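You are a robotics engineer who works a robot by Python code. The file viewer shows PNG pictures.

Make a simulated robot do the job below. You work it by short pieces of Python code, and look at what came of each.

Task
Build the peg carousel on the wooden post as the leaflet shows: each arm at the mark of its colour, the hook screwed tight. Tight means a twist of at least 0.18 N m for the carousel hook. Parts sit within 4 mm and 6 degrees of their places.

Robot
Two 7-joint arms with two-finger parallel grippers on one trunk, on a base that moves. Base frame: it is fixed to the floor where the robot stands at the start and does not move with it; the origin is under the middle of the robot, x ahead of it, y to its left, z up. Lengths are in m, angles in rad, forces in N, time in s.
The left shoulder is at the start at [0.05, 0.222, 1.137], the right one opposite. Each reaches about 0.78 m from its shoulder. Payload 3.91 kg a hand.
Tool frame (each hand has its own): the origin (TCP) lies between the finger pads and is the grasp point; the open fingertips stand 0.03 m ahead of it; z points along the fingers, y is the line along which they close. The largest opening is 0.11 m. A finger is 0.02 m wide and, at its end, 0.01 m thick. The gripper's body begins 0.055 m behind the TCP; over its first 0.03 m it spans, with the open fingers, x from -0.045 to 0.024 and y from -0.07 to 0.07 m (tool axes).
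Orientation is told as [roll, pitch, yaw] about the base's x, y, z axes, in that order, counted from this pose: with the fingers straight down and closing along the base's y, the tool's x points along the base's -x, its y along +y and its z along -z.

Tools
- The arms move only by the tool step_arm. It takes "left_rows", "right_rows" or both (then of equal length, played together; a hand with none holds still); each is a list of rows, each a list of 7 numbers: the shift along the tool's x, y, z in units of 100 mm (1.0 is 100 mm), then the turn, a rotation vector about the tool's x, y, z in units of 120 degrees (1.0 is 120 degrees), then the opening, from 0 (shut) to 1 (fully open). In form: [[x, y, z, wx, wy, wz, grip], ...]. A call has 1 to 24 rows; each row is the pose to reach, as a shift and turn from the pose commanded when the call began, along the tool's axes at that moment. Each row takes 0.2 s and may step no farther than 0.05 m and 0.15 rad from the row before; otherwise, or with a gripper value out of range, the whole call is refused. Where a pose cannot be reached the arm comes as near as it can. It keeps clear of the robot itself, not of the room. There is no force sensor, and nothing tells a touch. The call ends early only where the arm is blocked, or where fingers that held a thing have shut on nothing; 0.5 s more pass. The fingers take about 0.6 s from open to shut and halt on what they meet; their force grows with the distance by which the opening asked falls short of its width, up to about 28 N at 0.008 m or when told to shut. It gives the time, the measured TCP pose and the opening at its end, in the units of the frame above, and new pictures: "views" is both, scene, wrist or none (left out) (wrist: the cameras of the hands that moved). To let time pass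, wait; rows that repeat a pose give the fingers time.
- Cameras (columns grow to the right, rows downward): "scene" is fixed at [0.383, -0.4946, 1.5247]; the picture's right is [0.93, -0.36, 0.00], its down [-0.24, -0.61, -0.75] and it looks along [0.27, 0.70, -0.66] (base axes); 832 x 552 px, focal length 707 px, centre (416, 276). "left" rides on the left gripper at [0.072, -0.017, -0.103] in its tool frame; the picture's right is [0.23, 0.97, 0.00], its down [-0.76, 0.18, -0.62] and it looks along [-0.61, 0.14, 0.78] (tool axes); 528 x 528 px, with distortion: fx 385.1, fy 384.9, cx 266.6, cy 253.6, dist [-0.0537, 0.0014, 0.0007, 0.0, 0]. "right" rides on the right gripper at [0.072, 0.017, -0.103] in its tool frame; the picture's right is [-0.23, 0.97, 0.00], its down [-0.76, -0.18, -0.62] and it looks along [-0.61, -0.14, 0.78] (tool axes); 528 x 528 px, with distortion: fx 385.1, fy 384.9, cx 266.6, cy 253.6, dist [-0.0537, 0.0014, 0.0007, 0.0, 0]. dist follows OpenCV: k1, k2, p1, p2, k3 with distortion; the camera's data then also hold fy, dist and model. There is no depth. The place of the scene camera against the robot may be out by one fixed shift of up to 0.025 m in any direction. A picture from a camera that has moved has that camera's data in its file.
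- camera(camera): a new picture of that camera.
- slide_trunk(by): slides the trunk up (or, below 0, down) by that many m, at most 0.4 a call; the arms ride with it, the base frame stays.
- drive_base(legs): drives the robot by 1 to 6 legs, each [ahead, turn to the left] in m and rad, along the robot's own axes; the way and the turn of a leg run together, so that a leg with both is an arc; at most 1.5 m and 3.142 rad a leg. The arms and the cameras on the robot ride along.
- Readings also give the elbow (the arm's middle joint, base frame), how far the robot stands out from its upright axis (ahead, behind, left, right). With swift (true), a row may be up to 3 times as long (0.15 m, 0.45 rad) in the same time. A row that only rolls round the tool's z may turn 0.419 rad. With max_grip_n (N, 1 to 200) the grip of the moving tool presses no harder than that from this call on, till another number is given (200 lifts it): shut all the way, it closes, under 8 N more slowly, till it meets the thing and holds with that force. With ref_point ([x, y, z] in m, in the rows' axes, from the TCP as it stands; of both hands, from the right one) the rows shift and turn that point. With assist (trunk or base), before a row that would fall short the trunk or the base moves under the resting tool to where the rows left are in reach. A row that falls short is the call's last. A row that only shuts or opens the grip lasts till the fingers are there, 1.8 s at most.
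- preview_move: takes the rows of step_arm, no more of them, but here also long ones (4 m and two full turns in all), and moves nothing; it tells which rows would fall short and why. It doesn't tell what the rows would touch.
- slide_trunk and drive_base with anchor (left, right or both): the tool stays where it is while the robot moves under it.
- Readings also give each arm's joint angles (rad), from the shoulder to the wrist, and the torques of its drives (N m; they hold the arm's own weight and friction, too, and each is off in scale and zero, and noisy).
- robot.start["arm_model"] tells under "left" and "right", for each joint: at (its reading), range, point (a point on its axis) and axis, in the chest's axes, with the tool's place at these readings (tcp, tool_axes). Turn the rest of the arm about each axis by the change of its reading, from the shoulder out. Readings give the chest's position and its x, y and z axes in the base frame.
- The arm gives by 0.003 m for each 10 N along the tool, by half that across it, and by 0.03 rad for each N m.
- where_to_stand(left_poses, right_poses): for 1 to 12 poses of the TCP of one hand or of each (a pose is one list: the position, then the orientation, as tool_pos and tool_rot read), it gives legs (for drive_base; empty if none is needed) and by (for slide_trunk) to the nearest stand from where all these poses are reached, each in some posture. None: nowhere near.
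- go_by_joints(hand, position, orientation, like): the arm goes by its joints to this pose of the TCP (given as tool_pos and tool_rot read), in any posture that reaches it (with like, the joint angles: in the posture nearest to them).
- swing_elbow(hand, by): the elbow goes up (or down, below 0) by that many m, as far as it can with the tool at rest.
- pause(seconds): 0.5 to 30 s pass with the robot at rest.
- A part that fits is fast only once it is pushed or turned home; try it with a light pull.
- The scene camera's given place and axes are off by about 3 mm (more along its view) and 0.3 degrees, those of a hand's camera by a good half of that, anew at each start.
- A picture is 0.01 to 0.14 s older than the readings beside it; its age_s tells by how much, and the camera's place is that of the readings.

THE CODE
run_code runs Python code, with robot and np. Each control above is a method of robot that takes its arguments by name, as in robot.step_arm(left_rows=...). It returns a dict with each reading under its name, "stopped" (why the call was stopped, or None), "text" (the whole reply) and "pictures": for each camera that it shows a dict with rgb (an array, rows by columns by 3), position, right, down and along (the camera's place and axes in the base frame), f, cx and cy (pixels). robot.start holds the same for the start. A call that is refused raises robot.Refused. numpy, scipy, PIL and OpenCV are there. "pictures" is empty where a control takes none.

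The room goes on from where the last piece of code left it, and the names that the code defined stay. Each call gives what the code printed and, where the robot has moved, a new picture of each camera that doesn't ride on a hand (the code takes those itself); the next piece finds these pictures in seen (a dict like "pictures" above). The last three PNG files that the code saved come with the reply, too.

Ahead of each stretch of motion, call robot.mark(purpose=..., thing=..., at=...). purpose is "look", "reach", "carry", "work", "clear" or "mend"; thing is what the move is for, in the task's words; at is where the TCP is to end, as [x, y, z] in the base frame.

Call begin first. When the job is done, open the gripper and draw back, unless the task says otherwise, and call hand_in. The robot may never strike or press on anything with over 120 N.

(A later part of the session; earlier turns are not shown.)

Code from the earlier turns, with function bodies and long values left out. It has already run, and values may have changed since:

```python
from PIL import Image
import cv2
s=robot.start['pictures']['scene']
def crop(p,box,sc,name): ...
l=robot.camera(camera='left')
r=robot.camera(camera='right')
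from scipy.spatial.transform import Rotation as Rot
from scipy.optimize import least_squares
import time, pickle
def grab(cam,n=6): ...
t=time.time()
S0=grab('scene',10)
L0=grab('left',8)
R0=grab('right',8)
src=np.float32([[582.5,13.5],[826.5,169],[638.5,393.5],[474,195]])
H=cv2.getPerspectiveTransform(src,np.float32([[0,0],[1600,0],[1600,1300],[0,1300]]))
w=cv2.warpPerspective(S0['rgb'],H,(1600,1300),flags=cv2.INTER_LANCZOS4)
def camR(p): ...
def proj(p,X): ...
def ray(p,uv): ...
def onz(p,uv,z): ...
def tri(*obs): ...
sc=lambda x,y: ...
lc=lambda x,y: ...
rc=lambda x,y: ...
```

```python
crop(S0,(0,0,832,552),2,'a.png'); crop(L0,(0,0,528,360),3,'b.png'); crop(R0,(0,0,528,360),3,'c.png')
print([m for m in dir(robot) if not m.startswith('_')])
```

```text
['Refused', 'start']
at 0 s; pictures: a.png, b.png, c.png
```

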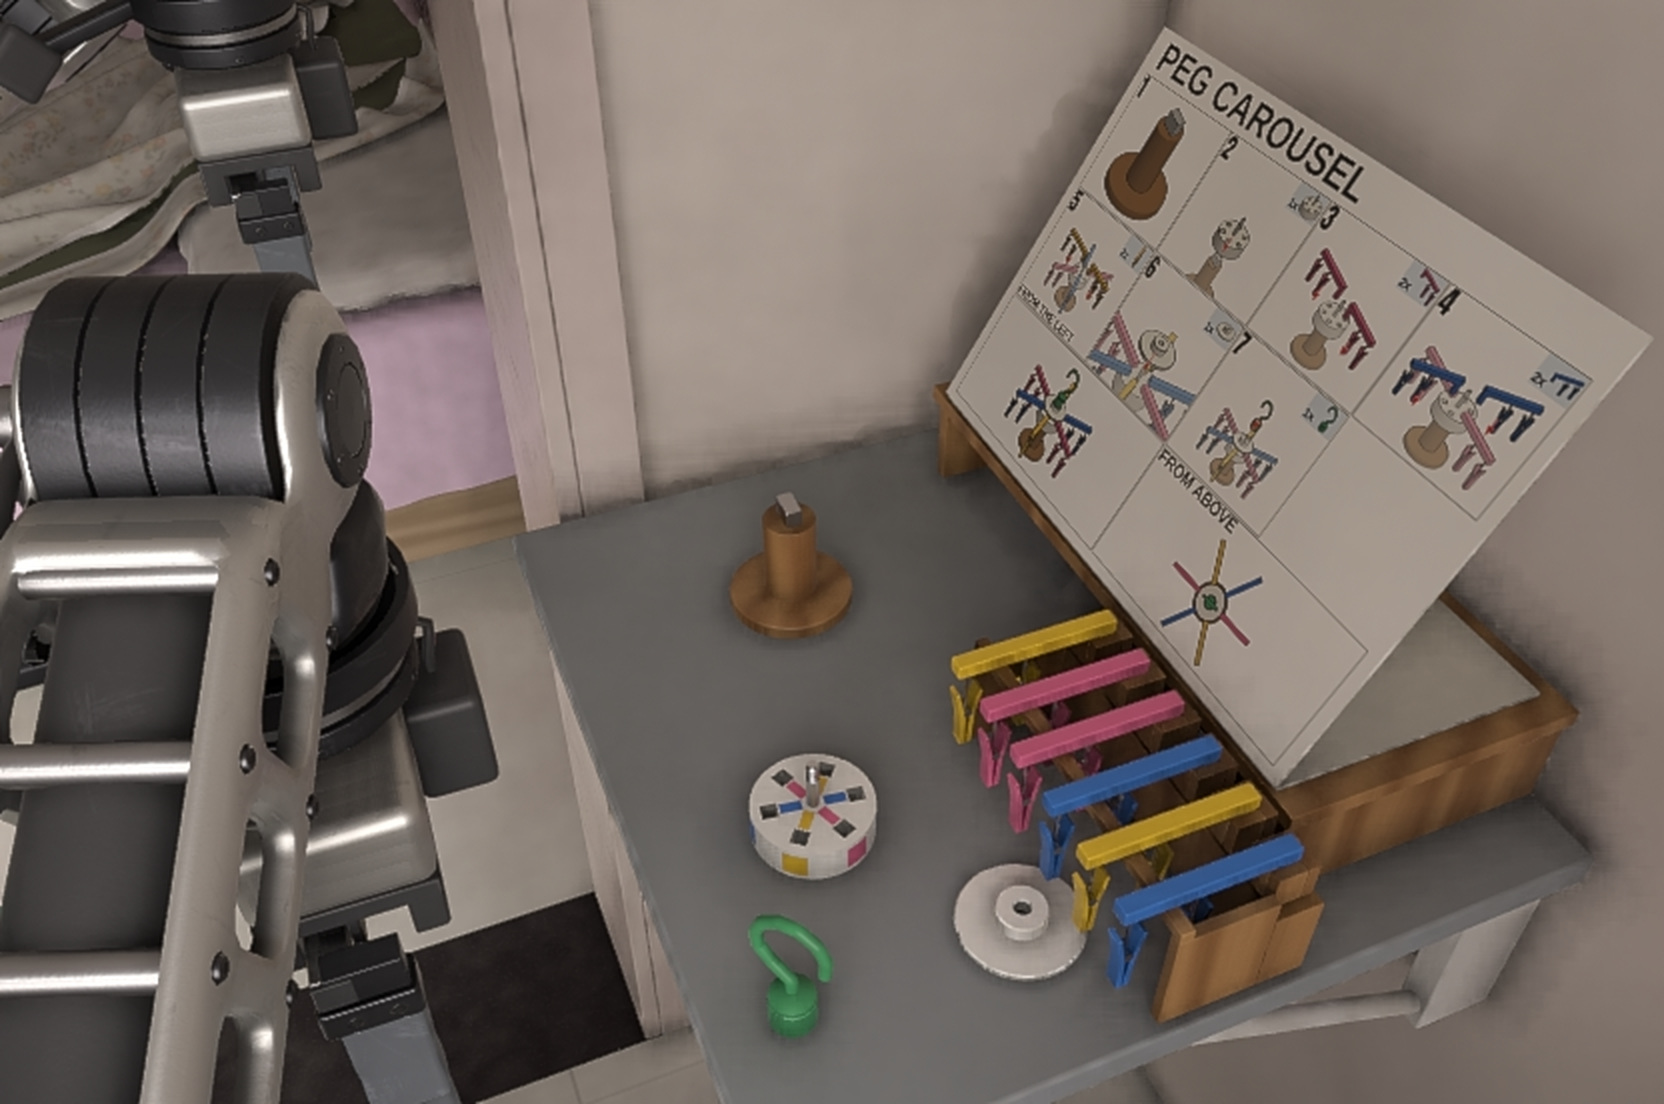

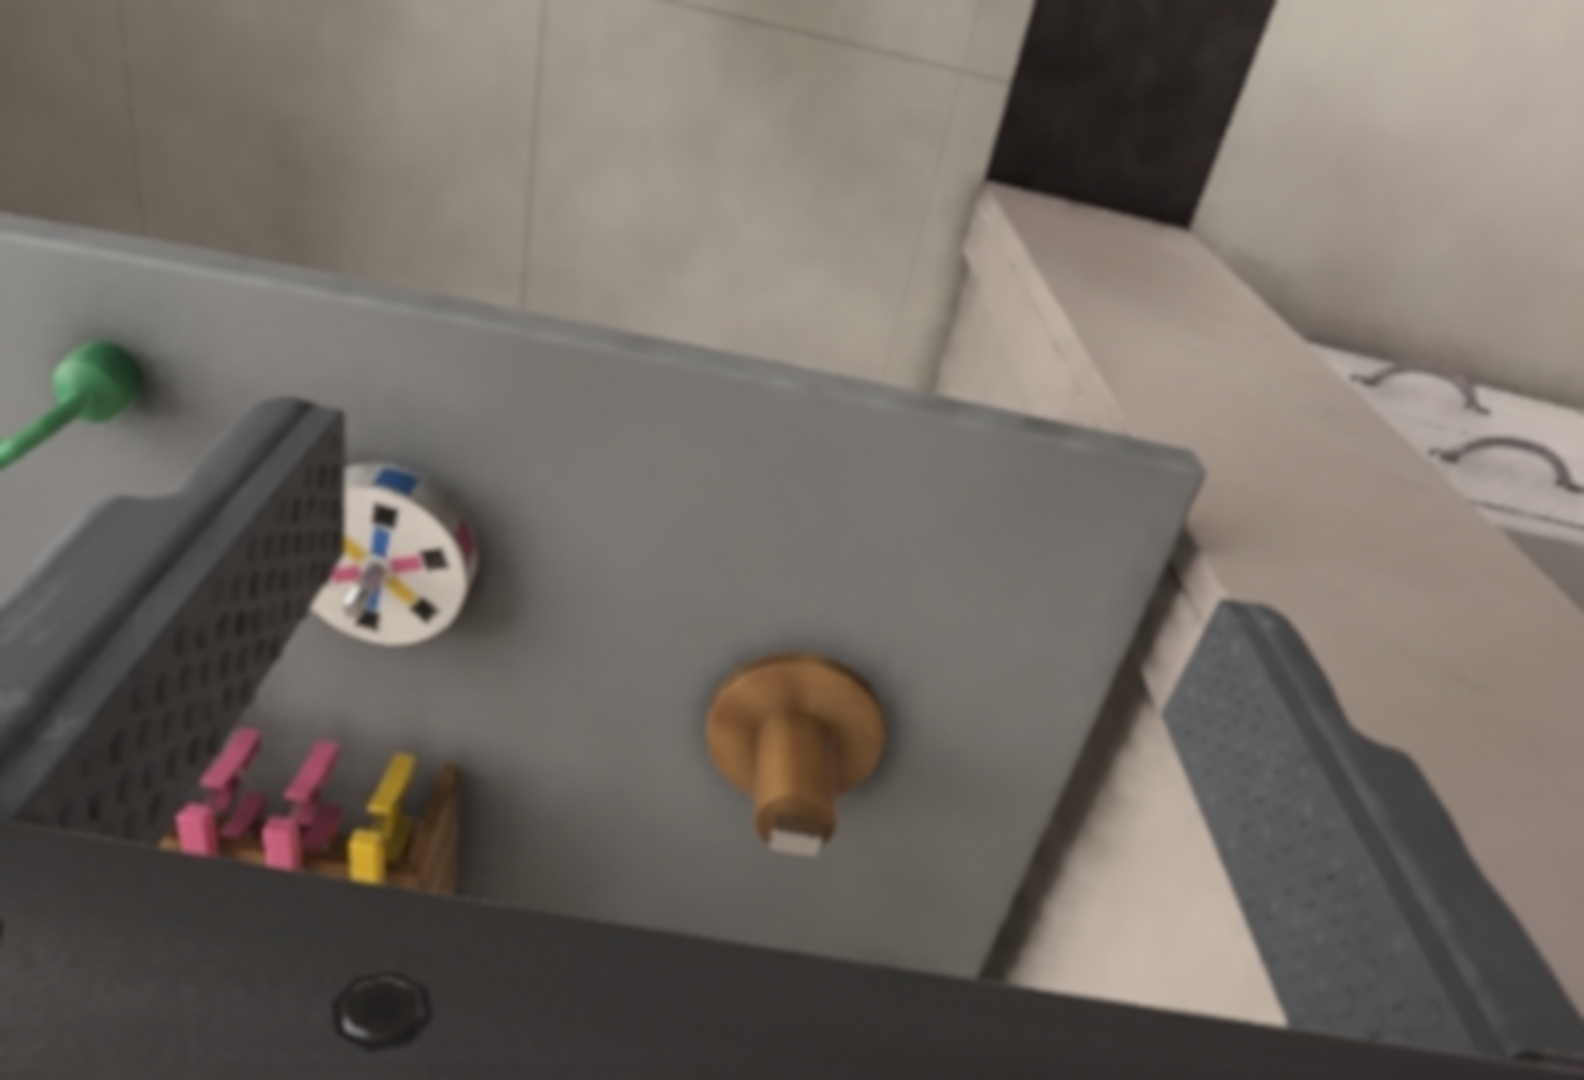

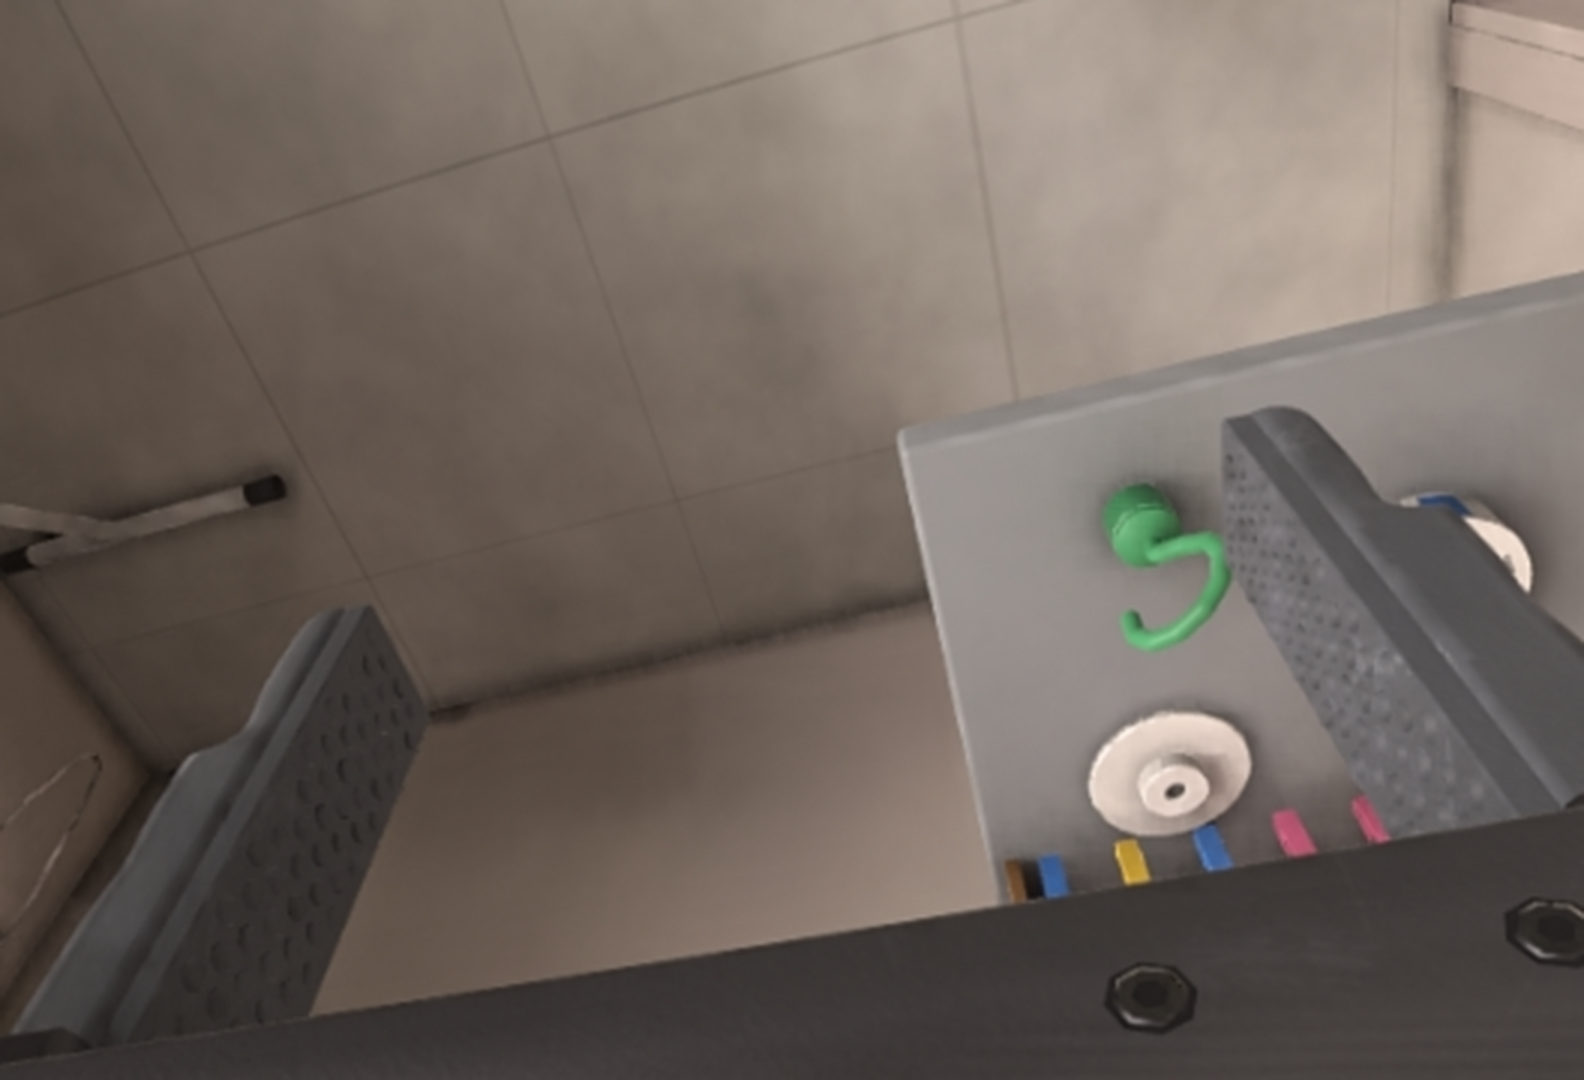

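```python
s2=lambda x,y:np.array([x/2,y/2]); t3=lambda x,y:np.array([x/3,y/3])
sb=lambda x,y:np.array([365+x/12,365+y/12]); sa=lambda x,y:np.array([355+x/12,235+y/12]); l12=lambda x,y:np.array([225+x/12,205+y/12])
obs={
'b1':[('S',sb(236,489)),('L',lc(513,367))],
'p1':[('S',sb(315,286)),('L',lc(579,426))],
'y1':[('S',sb(575,237)),('L',lc(567,492))],
'b2':[('S',sb(755,384)),('L',lc(490,506))],
'k1':[('S',sa(395,157)),('L',l12(592,888))],
'k2':[('S',sa(484,129)),('L',l12(570,972))],
'k3':[('S',sa(549,246)),('L',l12(373,936))],
'k4':[('S',sa(460,272)),('L',l12(388,853))],
'cap':[('S',sc(684,896)),('R',rc(508,767))],
'neck':[('S',sc(224,1058)),('R',rc(468,375)),('L',lc(108,215))],
'tip':[('S',sc(289,1034)),('R',rc(433,478))],
'j1':[('S',s2(645,1040)),('L',t3(988,181))],
'j2':[('S',s2(595,894)),('L',t3(1190,230))],
'bm':[('L',lc(516,303)),('R',rc(914,278))],
'ya':[('S',sc(549,406)),('L',lc(490,822))],
'pa':[('S',sc(606,491)),('L',lc(375,804))],
'pb':[('S',sc(666,579)),('L',lc(259,787))],
'pbl':[('S',sc(671,617)),('L',lc(247,752)),('R',rc(673,803))],
}
P0={'S':S0,'L':L0,'R':R0}
def adj(p,v):
    q=dict(p); M=Rot.from_rotvec(v[3:]).as_matrix()@camR(p); q['position']=p['position']+v[:3]; q['right'],q['down'],q['along']=M.T; return q
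names=list(obs)
x0=np.r_[np.zeros(18),np.concatenate([tri(*[(P0[c],uv) for c,uv in obs[n]])[0] for n in names])]
def res(x):
    C={c:adj(P0[c],x[6*i:6*i+6]) for i,c in enumerate('SLR')}; X=dict(zip(names,x[18:].reshape(-1,3)))
    r=[x[:3]/.012,x[3:6]/.004,x[6:9]/.0015,x[9:12]/.003,x[12:15]/.0015,x[15:18]/.003,[X['j1'][2]/.003,X['j2'][2]/.003]]
    for n in names:
        for c,uv in obs[n]: r.append((proj(C[c],X[n])[0]-uv)/.6)
    return np.concatenate(r)
o=least_squares(res,x0); print(o.cost,o.x[:18].reshape(3,6)); sd=np.sqrt(np.diag(np.linalg.inv(o.jac.T@o.jac))); print(sd[:6])
for n,X,e in zip(names,o.x[18:].reshape(-1,3),sd[18:].reshape(-1,3)): print(n,X,e)
vS=o.x[:6]; S=adj(S0,vS)
```

```text
647.1209295338583 [[ 0.024   0.0183 -0.038   0.0018  0.0088  0.0027]
 [ 0.0077 -0.0007 -0.0117  0.005   0.0068  0.0032]
 [-0.0081  0.0004  0.0125  0.0098 -0.0145  0.005 ]]
[0.0028 0.0044 0.0028 0.0029 0.0028 0.003 ]
b1 [0.5555 0.0335 0.8189] [0.0023 0.0016 0.0029]
p1 [0.5717 0.055  0.8191] [0.0024 0.0017 0.0029]
y1 [0.5986 0.052  0.8182] [0.0025 0.0017 0.0029]
b2 [0.6086 0.0269 0.8195] [0.0025 0.0017 0.0029]
k1 [0.6364 0.243  0.8791] [0.0028 0.0022 0.0028]
k2 [0.6475 0.2431 0.8805] [0.0029 0.0022 0.0028]
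k3 [0.647  0.2203 0.8807] [0.0028 0.0021 0.0028]
k4 [0.6358 0.2196 0.8801] [0.0028 0.0021 0.0028]
cap [ 0.665  -0.0823  0.8272] [0.0029 0.002  0.0033]
neck [ 0.5289 -0.0858  0.8272] [0.0021 0.0017 0.0028]
tip [ 0.5409 -0.103   0.8582] [0.0024 0.0018 0.0034]
j1 [0.5003 0.4014 0.0002] [0.0032 0.0035 0.0028]
j2 [ 0.4949  0.6199 -0.0012] [0.0034 0.004  0.0029]
bm [0.5382 0.0311 0.8121] [0.0023 0.0016 0.0032]
ya [0.6807 0.0464 0.8894] [0.0028 0.0017 0.0026]
pa [0.6813 0.0092 0.8896] [0.0028 0.0017 0.0026]
pb [ 0.6817 -0.0277  0.8906] [0.0028 0.0017 0.0026]
pbl [ 0.6782 -0.0356  0.871 ] [0.0028 0.0017 0.0026]
at 0 s; pictures: none, as the robot has not moved
```

```python
obs['pbl']=[('L',lc(333,653)),('R',rc(691,801))]
obs['pal']=[('L',lc(423,668)),('R',rc(803,781))]
names=list(obs)
x0=np.r_[np.zeros(18),np.concatenate([tri(*[(P0[c],uv) for c,uv in obs[n]])[0] for n in names])]
o=least_squares(res,x0,loss='soft_l1'); print(o.cost,o.x[:18].reshape(3,6)); sd=np.sqrt(np.diag(np.linalg.inv(o.jac.T@o.jac))); print(sd[:6])
C={c:adj(P0[c],o.x[6*i:6*i+6]) for i,c in enumerate('SLR')}
for n,X,e in zip(names,o.x[18:].reshape(-1,3),sd[18:].reshape(-1,3)): print(n,X,[(proj(C[c],X)[0]-uv).round(1).tolist() for c,uv in obs[n]])
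vS=o.x[:6]; S=adj(S0,vS)
```

```text
19.77039707011009 [[ 0.0053 -0.0014 -0.0098 -0.001  -0.0037  0.0047]
 [ 0.0005 -0.0007 -0.0001 -0.0009  0.0032 -0.0032]
 [-0.0006  0.0007  0.0004  0.0023 -0.0011  0.0011]]
[0.0042 0.0051 0.0037 0.0032 0.0044 0.0052]
b1 [0.55  0.028 0.828] [[-0.3, 0.3], [0.0, 0.4]]
p1 [0.5663 0.0497 0.8287] [[-0.2, 0.2], [0.0, 0.3]]
y1 [0.5938 0.0465 0.8281] [[-0.3, 0.4], [0.1, 0.8]]
b2 [0.6041 0.0211 0.829 ] [[-0.2, 0.3], [0.0, 0.5]]
k1 [0.629  0.2381 0.8943] [[-0.2, 0.3], [0.1, 0.3]]
k2 [0.6403 0.2382 0.8956] [[-0.0, 0.1], [0.0, 0.1]]
k3 [0.6401 0.2156 0.8953] [[-0.0, 0.1], [0.0, 0.1]]
k4 [0.6288 0.215  0.8947] [[-0.2, 0.4], [0.1, 0.4]]
cap [ 0.6676 -0.0829  0.8162] [[-0.1, 0.7], [0.7, 0.4]]
neck [ 0.5222 -0.0933  0.8316] [[0.4, -0.5], [-0.2, -2.3], [-0.2, 0.1]]
tip [ 0.5351 -0.1079  0.8572] [[0.0, -0.1], [-0.1, -0.1]]
j1 [ 0.5008  0.3943 -0.0003] [[-0.0, -0.1], [-0.1, -0.1]]
j2 [ 0.4954  0.6147 -0.0005] [[0.2, -0.3], [-0.1, -0.4]]
bm [0.538  0.0226 0.8059] [[0.1, -0.2], [0.0, 0.2]]
ya [0.6763 0.0413 0.9004] [[0.3, -0.7], [-0.1, -2.1]]
pa [0.6774 0.0036 0.9002] [[0.3, -0.6], [-0.1, -1.9]]
pb [ 0.6783 -0.0339  0.9009] [[0.3, -0.5], [-0.1, -1.6]]
pbl [ 0.6795 -0.0357  0.8295] [[0.0, -0.1], [0.0, 0.1]]
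pal [ 0.6805 -0.0038  0.828 ] [[0.0, -0.1], [0.0, 0.1]]
at 0 s; pictures: none, as the robot has not moved
```

```python
# leaflet plane: rectangle, bottom edge horizontal
def rl(x):
    o_=x[:3]; w,h,yw,tl=x[3:]
    a=np.array([np.sin(yw),-np.cos(yw),0]); b=np.array([np.cos(yw)*np.sin(tl),np.sin(yw)*np.sin(tl),np.cos(tl)])
    return np.array([o_+h*b,o_+w*a+h*b,o_+w*a,o_])
f=onz(S,s2(945,478),0.80); print('foot',f)
o2=least_squares(lambda x:np.r_[(proj(S,rl(x))-src).ravel(),(x[0]-f[0]-.003)*1000],[.82,.3,.87,.4,.3,0,.5]); print(o2.x,o2.cost,rl(o2.x))
ends=[((549,406),(866,307)),((606,491),(932,386)),((666,579),(1000,469)),((731,676),(1075,558)),((800,780),(1156,653)),((875,892),(1239,756))]
for a,b in ends:
    A=onz(S,sc(*a),.9);B=onz(S,sc(*b),.9); print(A,B,np.linalg.norm(B-A),np.degrees(np.arctan2(*(B-A)[[1,0]])))
print('rack foot',onz(S,sc(962,1126),.8),onz(S,sc(1245,1003),.8))
print('table',onz(S,s2(517,537),.8),onz(C['R'],t3(902,445),.8),onz(S,s2(1590,858),.8))
print('floor R',onz(C['R'],t3(280,487),0),onz(C['R'],t3(160,772),0),onz(C['R'],t3(0,575),0),onz(C['R'],t3(0,0),0))
poses=[[.577,.025,.835,0,0,0],[.634,.227,.92,0,0,-.4],[.75,-.15,.92,0,0,np.pi],[.75,.04,.92,0,0,np.pi],[.522,-.093,.84,0,0,0],[.668,-.083,.835,0,0,np.pi]]
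for a in [90,150,210,270,330,30]:
    t=np.radians(a); poses.append([.634+.06*np.cos(t),.227+.06*np.sin(t),.94,0,0,(t+np.pi)%(2*np.pi)-np.pi])
print(robot.where_to_stand(right_poses=poses)['text'])
print(robot.where_to_stand(left_poses=poses)['text'])
crop(S0,(465,295,675,520),6,'a.png');crop(S0,(360,445,430,530),10,'b.png')
```

```text
foot [0.8036 0.3238 0.8   ]
[0.8066 0.3357 0.8782 0.4326 0.3066 0.0271 0.5154] 0.1131103705703791 [[ 0.9577  0.3398  1.1449]
 [ 0.9694 -0.0926  1.1449]
 [ 0.8183 -0.0967  0.8782]
 [ 0.8066  0.3357  0.8782]]
[0.6756 0.0408 0.9   ] [0.7875 0.0452 0.9   ] 0.1120137643618705 2.2496423821118214
[0.6767 0.003  0.9   ] [0.789  0.0071 0.9   ] 0.11239197882912942 2.099057045308008
[ 0.678  -0.0339  0.9   ] [ 0.7901 -0.0304  0.9   ] 0.11213512456417993 1.7745798823459569
[ 0.6791 -0.0719  0.9   ] [ 0.7918 -0.0684  0.9   ] 0.11271872212502666 1.758236750702929
[ 0.68   -0.1099  0.9   ] [ 0.7937 -0.1066  0.9   ] 0.11371657606091724 1.6803108956542896
[ 0.6811 -0.1481  0.9   ] [ 0.7944 -0.1448  0.9   ] 0.11335993932193712 1.695974776532995
rack foot [ 0.7129 -0.168   0.8   ] [ 0.8099 -0.1629  0.8   ]
table [0.4609 0.3734 0.8   ] [ 0.4719 -0.1819  0.8   ] [ 1.0196 -0.1643  0.8   ]
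floor R [ 0.709  -0.9003  0.    ] [ 1.0614 -1.2829  0.    ] [ 0.7301 -1.3055  0.    ] [ 0.1918 -0.9215  0.    ]
legs: [[0.0, 0.588], [0.2704, 0.0], [0.0, -0.326]]
by: 0.0
legs: [[0.0, -0.464], [0.3354, 0.0], [0.0, 0.464]]
by: 0.0
at 0 s; pictures: scene, a.png, b.png
```

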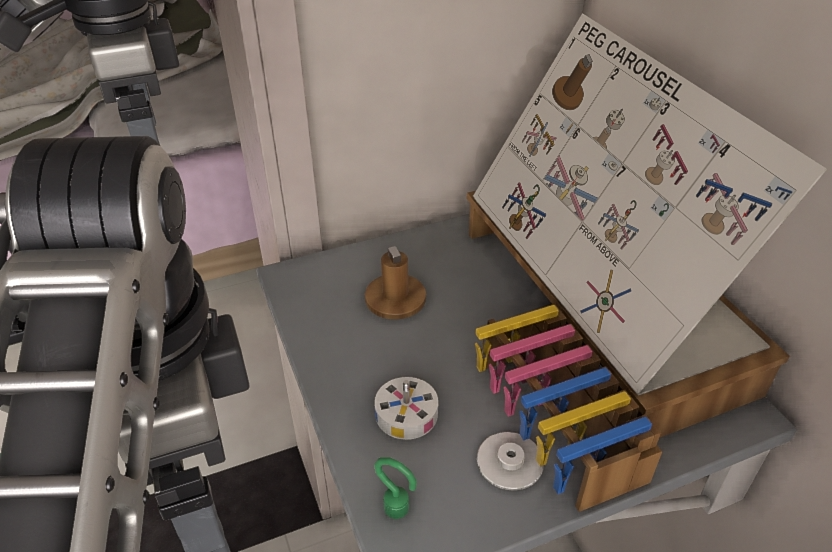

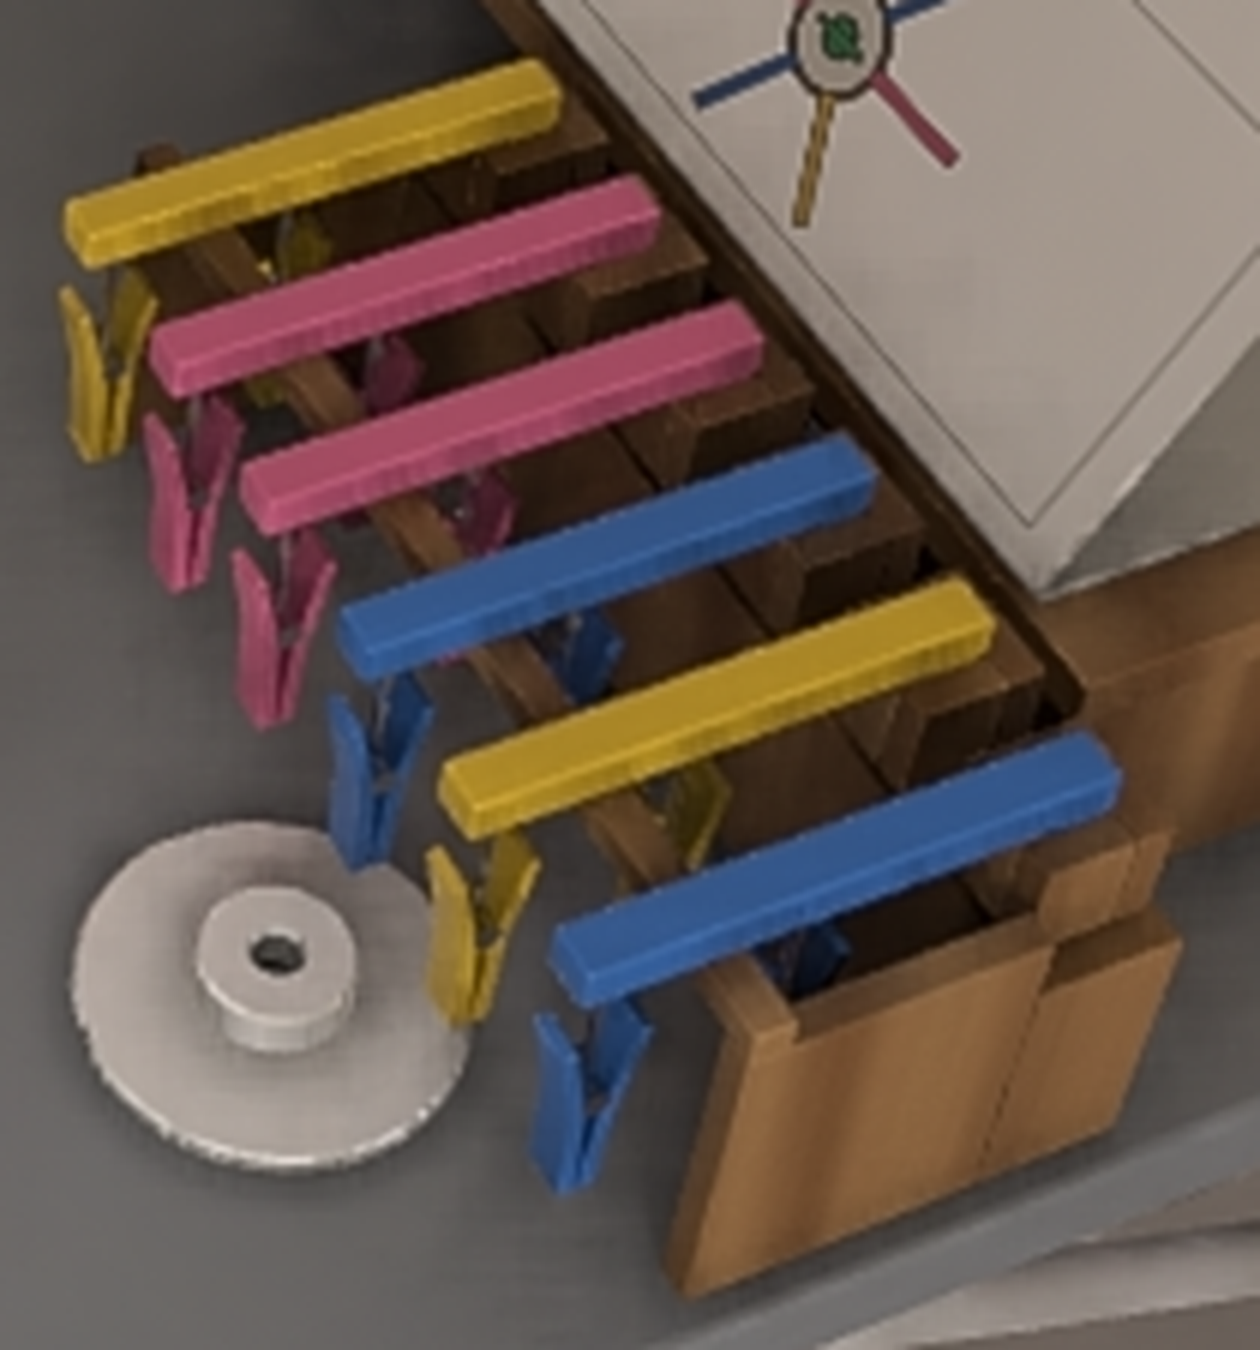

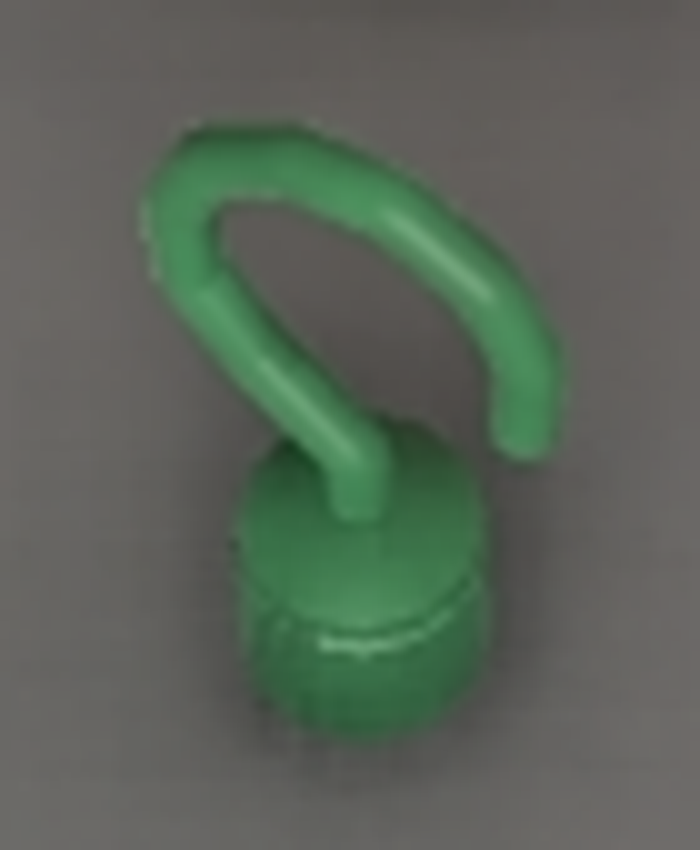

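```python
AM=robot.start['arm_model']
R_DOWN=np.diag([-1.,1,-1])
def Rz(a): return Rot.from_euler('z',a).as_matrix()
def rpy2R(r): return Rot.from_euler('xyz',r).as_matrix()@R_DOWN
def fk(hand,q,cp,cR):
    m=AM[hand]; R=np.eye(3); t=np.zeros(3); pts=[]
    for i in range(7):
        a=np.array(m['axis'][i]); a/=np.linalg.norm(a); p=np.array(m['point'][i]); pts.append(cp+cR@(R@p+t))
        Ri=cv2.Rodrigues(a*(q[i]-m['at'][i]))[0]; t=t+R@(p-Ri@p); R=R@Ri
    return cp+cR@(R@np.array(m['tcp'])+t), cR@R@np.array(m['tool_axes']).T, np.array(pts)
def ik(hand,pos,R,cp,cR,q0,ez=None):
    rg=np.array(AM[hand]['range'])
    def f(q):
        p,Rr,pts=fk(hand,q,cp,cR)
        r=[(p-pos)*100,cv2.Rodrigues(Rr@R.T)[0].ravel()*30,(q-q0)*.01]
        if ez is not None: r.append([(pts[3][2]-ez)*1.])
        return np.concatenate(r)
    o=least_squares(f,np.clip(q0,rg[:,0]+.031,rg[:,1]-.031),bounds=(rg[:,0]+.03,rg[:,1]-.03)); return o.x,np.linalg.norm(o.fun[:6]),fk(hand,o.x,cp,cR)[2][3]
def arc(d,a): return np.array([d/a*np.sin(a),d/a*(1-np.cos(a))])
for d,a,dz in [(.17,.6,0),(.16,.6,.08)]:
    b=arc(d,a); cp=np.r_[b,1.137+dz]; cR=Rz(a); print('stand',cp,a,'left hand',cp+cR@np.array(AM['left']['tcp']))
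    T=[('hub',[.577,.025,.835],0),('post',[.634,.227,.92],-22),('rackL',[.76,.04,.92],-178),('rackR',[.76,-.146,.92],-178),('hook',[.522,-.093,.86],-140),('cap',[.668,-.083,.835],-180)]
    for ang in [-268,-208,-148,-88,-28,32]:
        t=np.radians(ang); T.append((str(ang),[.634+.06*np.cos(t),.227+.06*np.sin(t),.94],ang))
    for n,p,y in T:
      for ez in [1.03,1.15]:
        q0=np.array([1.3,.6,-1.1,1.3,-1.2,1.6,np.radians(70-y-180)])
        q,e,el=ik('right',np.array(p),rpy2R([0,0,np.radians(y)]),cp,cR,q0,ez); print(n,q.round(2),round(e,3),el.round(3))
print(robot.preview_move(right_rows=[[-1,0,2,0,0,0,1],[-1,0,2,0,0,1,1],[-1,0,2,0,0,2,1],[-1,0,2,0,0,2.6,1]])['text'])
```

```text
stand [0.16   0.0495 1.137 ] 0.6 left hand [0.3675 0.3956 1.1718]
hub [ 0.69  1.12 -1.    2.19 -2.    1.58 -1.58] 0.0 [ 0.557 -0.263  1.032]
hub [ 1.69  1.12 -2.14  2.19 -1.81  1.17 -1.43] 0.0 [ 0.594 -0.238  1.143]
post [ 1.14  0.42 -1.03  1.51 -2.    1.88 -1.25] 0.0 [ 0.6   -0.049  1.031]
post [ 1.63  0.51 -1.75  1.51 -1.51  1.43 -1.16] 0.0 [ 0.621 -0.059  1.149]
rackL [ 0.99  0.87 -0.78  1.49 -1.97  1.85  0.98] 0.0 [ 0.596 -0.187  1.039]
rackL [ 1.49  1.01 -1.54  1.49 -1.61  1.53  1.05] 0.0 [ 0.608 -0.205  1.123]
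rackR [ 1.37  1.48 -1.44  1.6  -1.59  1.5   0.69] 0.0 [ 0.532 -0.322  1.13 ]
rackR [ 1.38  1.48 -1.45  1.6  -1.59  1.5   0.69] 0.0 [ 0.532 -0.322  1.13 ]
hook [ 2.15  1.79 -2.54  2.48 -1.94  1.43  0.68] 1.128 [ 0.463 -0.368  1.094]
hook [ 1.77  1.72 -2.2   2.48 -1.92  1.34  0.72] 1.128 [ 0.474 -0.365  1.12 ]
cap [ 0.05  1.22 -0.2   1.96 -1.95  1.58  1.03] 0.0 [ 0.504 -0.321  1.031]
cap [ 1.09  1.46 -1.45  1.96 -1.76  1.27  1.12] 0.0 [ 0.532 -0.321  1.115]
-268 [ 1.18  0.18 -0.92  1.26 -2.15  1.94  2.97] 0.0 [0.578 0.019 1.036]
-268 [ 1.18  0.19 -0.93  1.26 -2.14  1.94  2.97] 0.003 [0.579 0.019 1.037]
-208 [ 1.17  0.32 -1.05  1.58 -1.98  1.94  2.17] 0.0 [ 0.592 -0.017  1.034]
-208 [ 1.62  0.41 -1.66  1.58 -1.52  1.5   2.25] 0.0 [ 0.615 -0.031  1.149]
-148 [ 1.13  0.51 -1.03  1.8  -1.9   1.94  1.16] 0.0 [ 0.604 -0.075  1.031]
-148 [ 1.63  0.61 -1.67  1.8  -1.54  1.5   1.23] 0.0 [ 0.624 -0.09   1.15 ]
-88 [ 1.11  0.61 -0.97  1.72 -1.91  1.93 -0.07] 0.0 [ 0.607 -0.104  1.035]
-88 [ 1.63  0.72 -1.68  1.72 -1.53  1.5  -0.01] 0.0 [ 0.624 -0.121  1.15 ]
-28 [ 1.15  0.47 -0.91  1.41 -2.04  1.93 -1.32] 0.0 [ 0.604 -0.062  1.037]
-28 [ 1.63  0.59 -1.68  1.41 -1.51  1.5  -1.23] 0.0 [ 0.624 -0.082  1.149]
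32 [ 1.18  0.24 -0.84  1.17 -2.21  1.94 -2.44] 0.0 [0.586 0.004 1.037]
32 [ 1.62  0.37 -1.69  1.17 -1.49  1.5  -2.31] 0.0 [ 0.612 -0.02   1.149]
stand [0.1506 0.0466 1.217 ] 0.6 left hand [0.3581 0.3927 1.2518]
hub [ 1.    1.08 -1.59  2.   -2.05  1.22 -1.53] 0.001 [ 0.569 -0.243  1.132]
hub [ 1.16  1.07 -1.77  2.   -2.02  1.16 -1.5 ] 0.0 [ 0.579 -0.236  1.149]
post [ 0.86  0.29 -0.78  1.4  -2.37  1.87 -1.45] 0.0 [ 0.547 -0.039  1.039]
post [ 1.29  0.48 -1.49  1.4  -1.81  1.48 -1.23] 0.0 [ 0.601 -0.058  1.141]
rackL [ 0.69  0.61 -0.36  1.37 -2.41  1.88  0.74] 0.0 [ 0.552 -0.147  1.037]
rackL [ 1.23  0.94 -1.41  1.37 -1.74  1.42  1.  ] 0.0 [ 0.597 -0.194  1.156]
rackR [ 0.27  0.86  0.11  1.49 -2.32  1.87  0.43] 0.0 [ 0.504 -0.257  1.037]
rackR [ 1.25  1.39 -1.55  1.49 -1.6   1.27  0.67] 0.0 [ 0.537 -0.309  1.195]
hook [-0.53  0.81  0.14  2.34 -2.38  1.69  0.36] 0.0 [ 0.368 -0.336  1.031]
hook [ 0.64  1.54 -1.39  2.34 -2.17  1.08  0.86] 0.0 [ 0.502 -0.342  1.195]
cap [ 0.98  1.33 -1.54  1.78 -1.84  1.07  1.12] 0.001 [ 0.541 -0.3    1.167]
cap [ 0.74  1.32 -1.26  1.78 -1.88  1.13  1.1 ] 0.0 [ 0.533 -0.304  1.153]
-268 [ 0.93  0.04 -0.65  1.15 -2.57  1.9   2.74] 0.0 [0.523 0.031 1.052]
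-268 [ 1.2   0.24 -1.23  1.15 -2.    1.64  2.97] 0.001 [0.575 0.004 1.118]
-208 [ 0.86  0.2  -0.82  1.49 -2.37  1.95  1.94] 0.0 [ 0.535 -0.014  1.036]
-208 [ 1.26  0.39 -1.41  1.49 -1.86  1.58  2.17] 0.0 [ 0.593 -0.033  1.133]
-148 [ 0.82  0.41 -0.84  1.72 -2.24  1.95  0.96] 0.0 [ 0.552 -0.076  1.036]
-148 [ 1.3   0.59 -1.51  1.72 -1.8   1.52  1.16] 0.0 [ 0.608 -0.092  1.15 ]
-88 [ 0.8   0.47 -0.73  1.63 -2.27  1.94 -0.28] 0.0 [ 0.556 -0.095  1.039]
-88 [ 1.28  0.69 -1.46  1.63 -1.8   1.52 -0.07] 0.0 [ 0.608 -0.12   1.15 ]
-28 [ 0.86  0.28 -0.57  1.31 -2.5   1.94 -1.57] 0.0 [ 0.547 -0.037  1.04 ]
-28 [ 1.3   0.55 -1.43  1.31 -1.79  1.52 -1.3 ] 0.0 [ 0.606 -0.078  1.15 ]
32 [ 0.96  0.09 -0.56  1.05 -2.61  1.87 -2.65] 0.0 [0.537 0.021 1.061]
32 [ 1.35  0.33 -1.46  1.05 -1.77  1.5  -2.38] 0.0 [ 0.593 -0.014  1.155]
right hand would fall short: row 4 (row 4: joint 6, 7 at its end (1 is at the shoulder); short by 0.002 m and 0.14 rad; another posture of the arm reaches the last pose; with assist the robot looks for a place from which the rows are in reach)
at 0 s; pictures: scene
```

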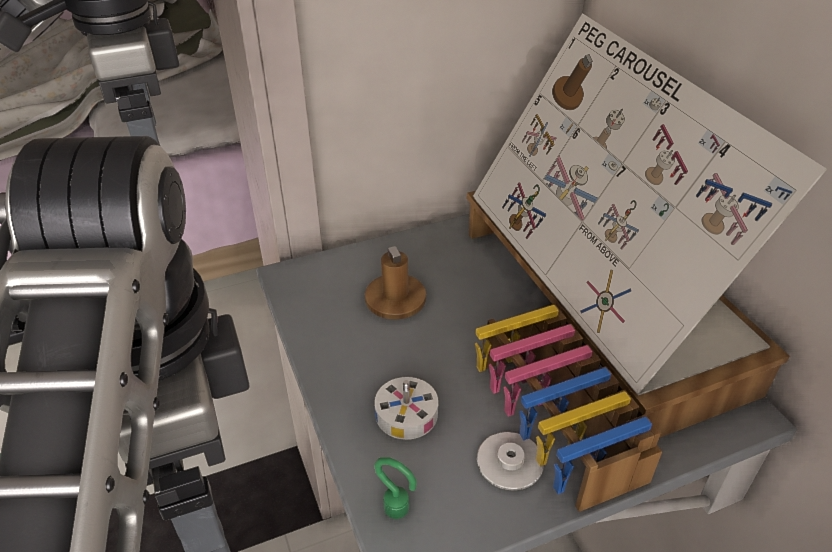

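```python
LOG=[]
def show(r):
    print('stopped',r['stopped'],'t',r['time_s'],'pos',r['right_tool_pos'],'rot',r['right_tool_rot'],'open',r['right_opening'],'\n q',r['right_joint angles'],'tau',r['right_joint torques'],'elbow',r['right_elbow'],'chest',r['chest position'])
robot.mark(purpose='reach',thing='hub',at=[0.537,0.079,1.215])
r=robot.drive_base(legs=[[0.145,0.6]]); print(r['text'])
if not r['stopped']:
    V1=grab('right',3); r1=r
    r=robot.slide_trunk(by=0.08); print(r['text'])
    V2=grab('right',3); r2=r
    Image.fromarray(np.hstack([V1['rgb'],V2['rgb']])).resize((1584,792),Image.LANCZOS).save('a.png')
```

```text
time_s: 2.4
left_tool_pos: [0.3423, 0.3917, 1.1707]
left_tool_rot: [-0.001, -0.001, 0.608]
left_opening: 0.1097
left_joint angles: [1.957, 0.726, -1.274, 1.817, -1.117, 2.009, -1.902]
left_joint torques: [12.95, -0.83, 5.44, -2.14, -0.01, -0.07, -0.02]
left_elbow: [0.1248, 0.5279, 1.2332]
right_tool_pos: [0.5391, 0.084, 1.1354]
right_tool_rot: [0.0, -0.001, 0.611]
right_opening: 0.1097
right_joint angles: [1.817, 0.853, -1.19, 1.972, -1.168, 2.011, -1.899]
right_joint torques: [9.46, -0.58, 5.42, -1.76, 0.07, -0.04, 0.13]
right_elbow: [0.5925, -0.1716, 1.1962]
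trunk travel left (down, up): [-0.379, 0.104]
robot x, y, heading: [0.1414, 0.0439, 0.612]
stands out: [0.412, 0.293, 0.473, 0.502]
chest position: [0.1371, 0.0431, 1.1371]
chest axes: [[0.8201, 0.5723, 0.0], [-0.5723, 0.8201, -0.0002], [-0.0001, 0.0002, 1.0]]
time_s: 3.9
left_tool_pos: [0.3437, 0.3923, 1.2498]
left_tool_rot: [0.0, 0.0, 0.611]
left_opening: 0.1097
left_joint angles: [1.955, 0.728, -1.276, 1.819, -1.119, 2.009, -1.904]
left_joint torques: [14.0, -1.53, 5.71, -2.35, 0.06, 0.01, -0.03]
left_elbow: [0.1259, 0.5271, 1.3126]
right_tool_pos: [0.5395, 0.0837, 1.2148]
right_tool_rot: [0.0, -0.001, 0.611]
right_opening: 0.1097
right_joint angles: [1.822, 0.855, -1.197, 1.974, -1.168, 2.005, -1.902]
right_joint torques: [10.01, -0.94, 5.71, -2.18, 0.16, 0.06, 0.04]
right_elbow: [0.5931, -0.1708, 1.2742]
trunk travel left (down, up): [-0.459, 0.024]
robot x, y, heading: [0.1416, 0.044, 0.612]
stands out: [0.412, 0.293, 0.473, 0.503]
chest position: [0.1387, 0.0427, 1.2168]
chest axes: [[0.8199, 0.5725, -0.0002], [-0.5725, 0.8199, 0.0], [0.0001, 0.0001, 1.0]]
at 4 s; pictures: scene, a.png
```

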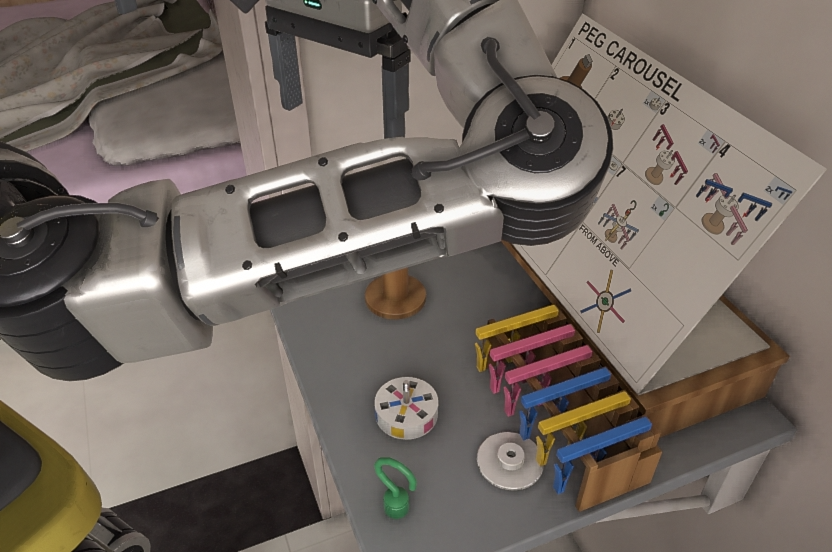

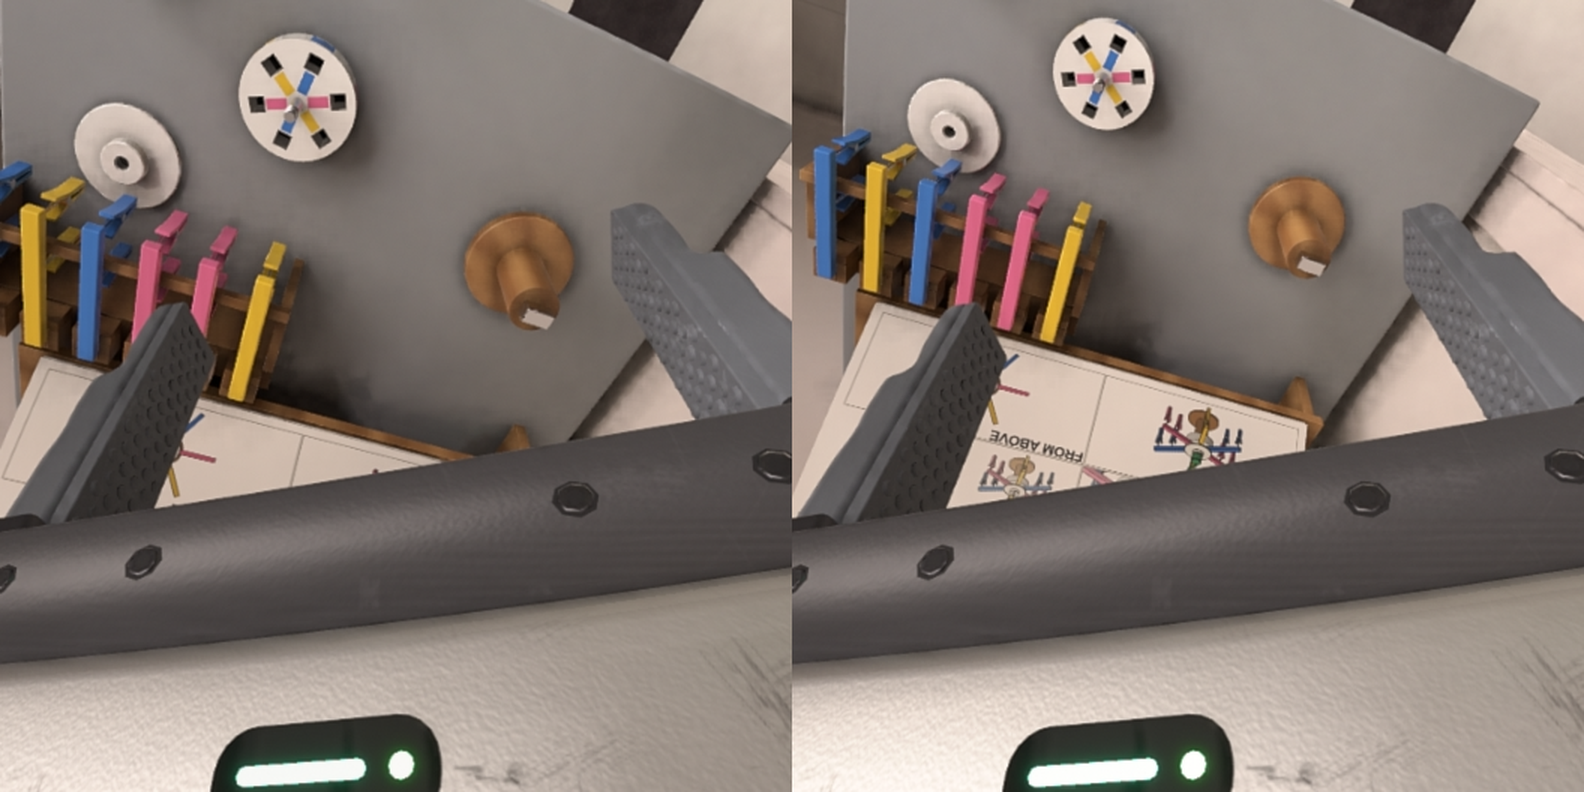

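```python
from scipy.ndimage import map_coordinates, gaussian_filter
def toolpose(r): return np.array(r['right_tool_pos']),rpy2R(r['right_tool_rot'])
for V,rr in [(R0,robot.start),(V1,r1),(V2,r2)]:
    p,R=toolpose(rr); print(R.T@(V['position']-p),(R.T@camR(V)).T.ravel())
p,R=toolpose(robot.start)
HE_t=np.mean([toolpose(rr)[1].T@(V['position']-toolpose(rr)[0]) for V,rr in [(R0,robot.start),(V1,r1),(V2,r2)]],0)
HE_R=Rot.from_matrix([toolpose(rr)[1].T@camR(V) for V,rr in [(R0,robot.start),(V1,r1),(V2,r2)]]).mean().as_matrix()
crop(V1,(150,15,250,115),10,'a.png'); crop(V1,(300,130,400,230),10,'b.png'); crop(V2,(0,70,230,250),5,'c.png')
```

```text
[ 0.0736  0.0153 -0.1028] [-0.2259  0.9742  0.0007 -0.7601 -0.1757 -0.6256 -0.6093 -0.1418  0.7801]
[ 0.0746  0.0163 -0.1031] [-0.2292  0.9734 -0.     -0.761  -0.1792 -0.6235 -0.6069 -0.1429  0.7818]
[ 0.073   0.0168 -0.1045] [-0.2274  0.9738 -0.0009 -0.7618 -0.1784 -0.6227 -0.6066 -0.1409  0.7824]
at 4 s; pictures: a.png, b.png, c.png
```

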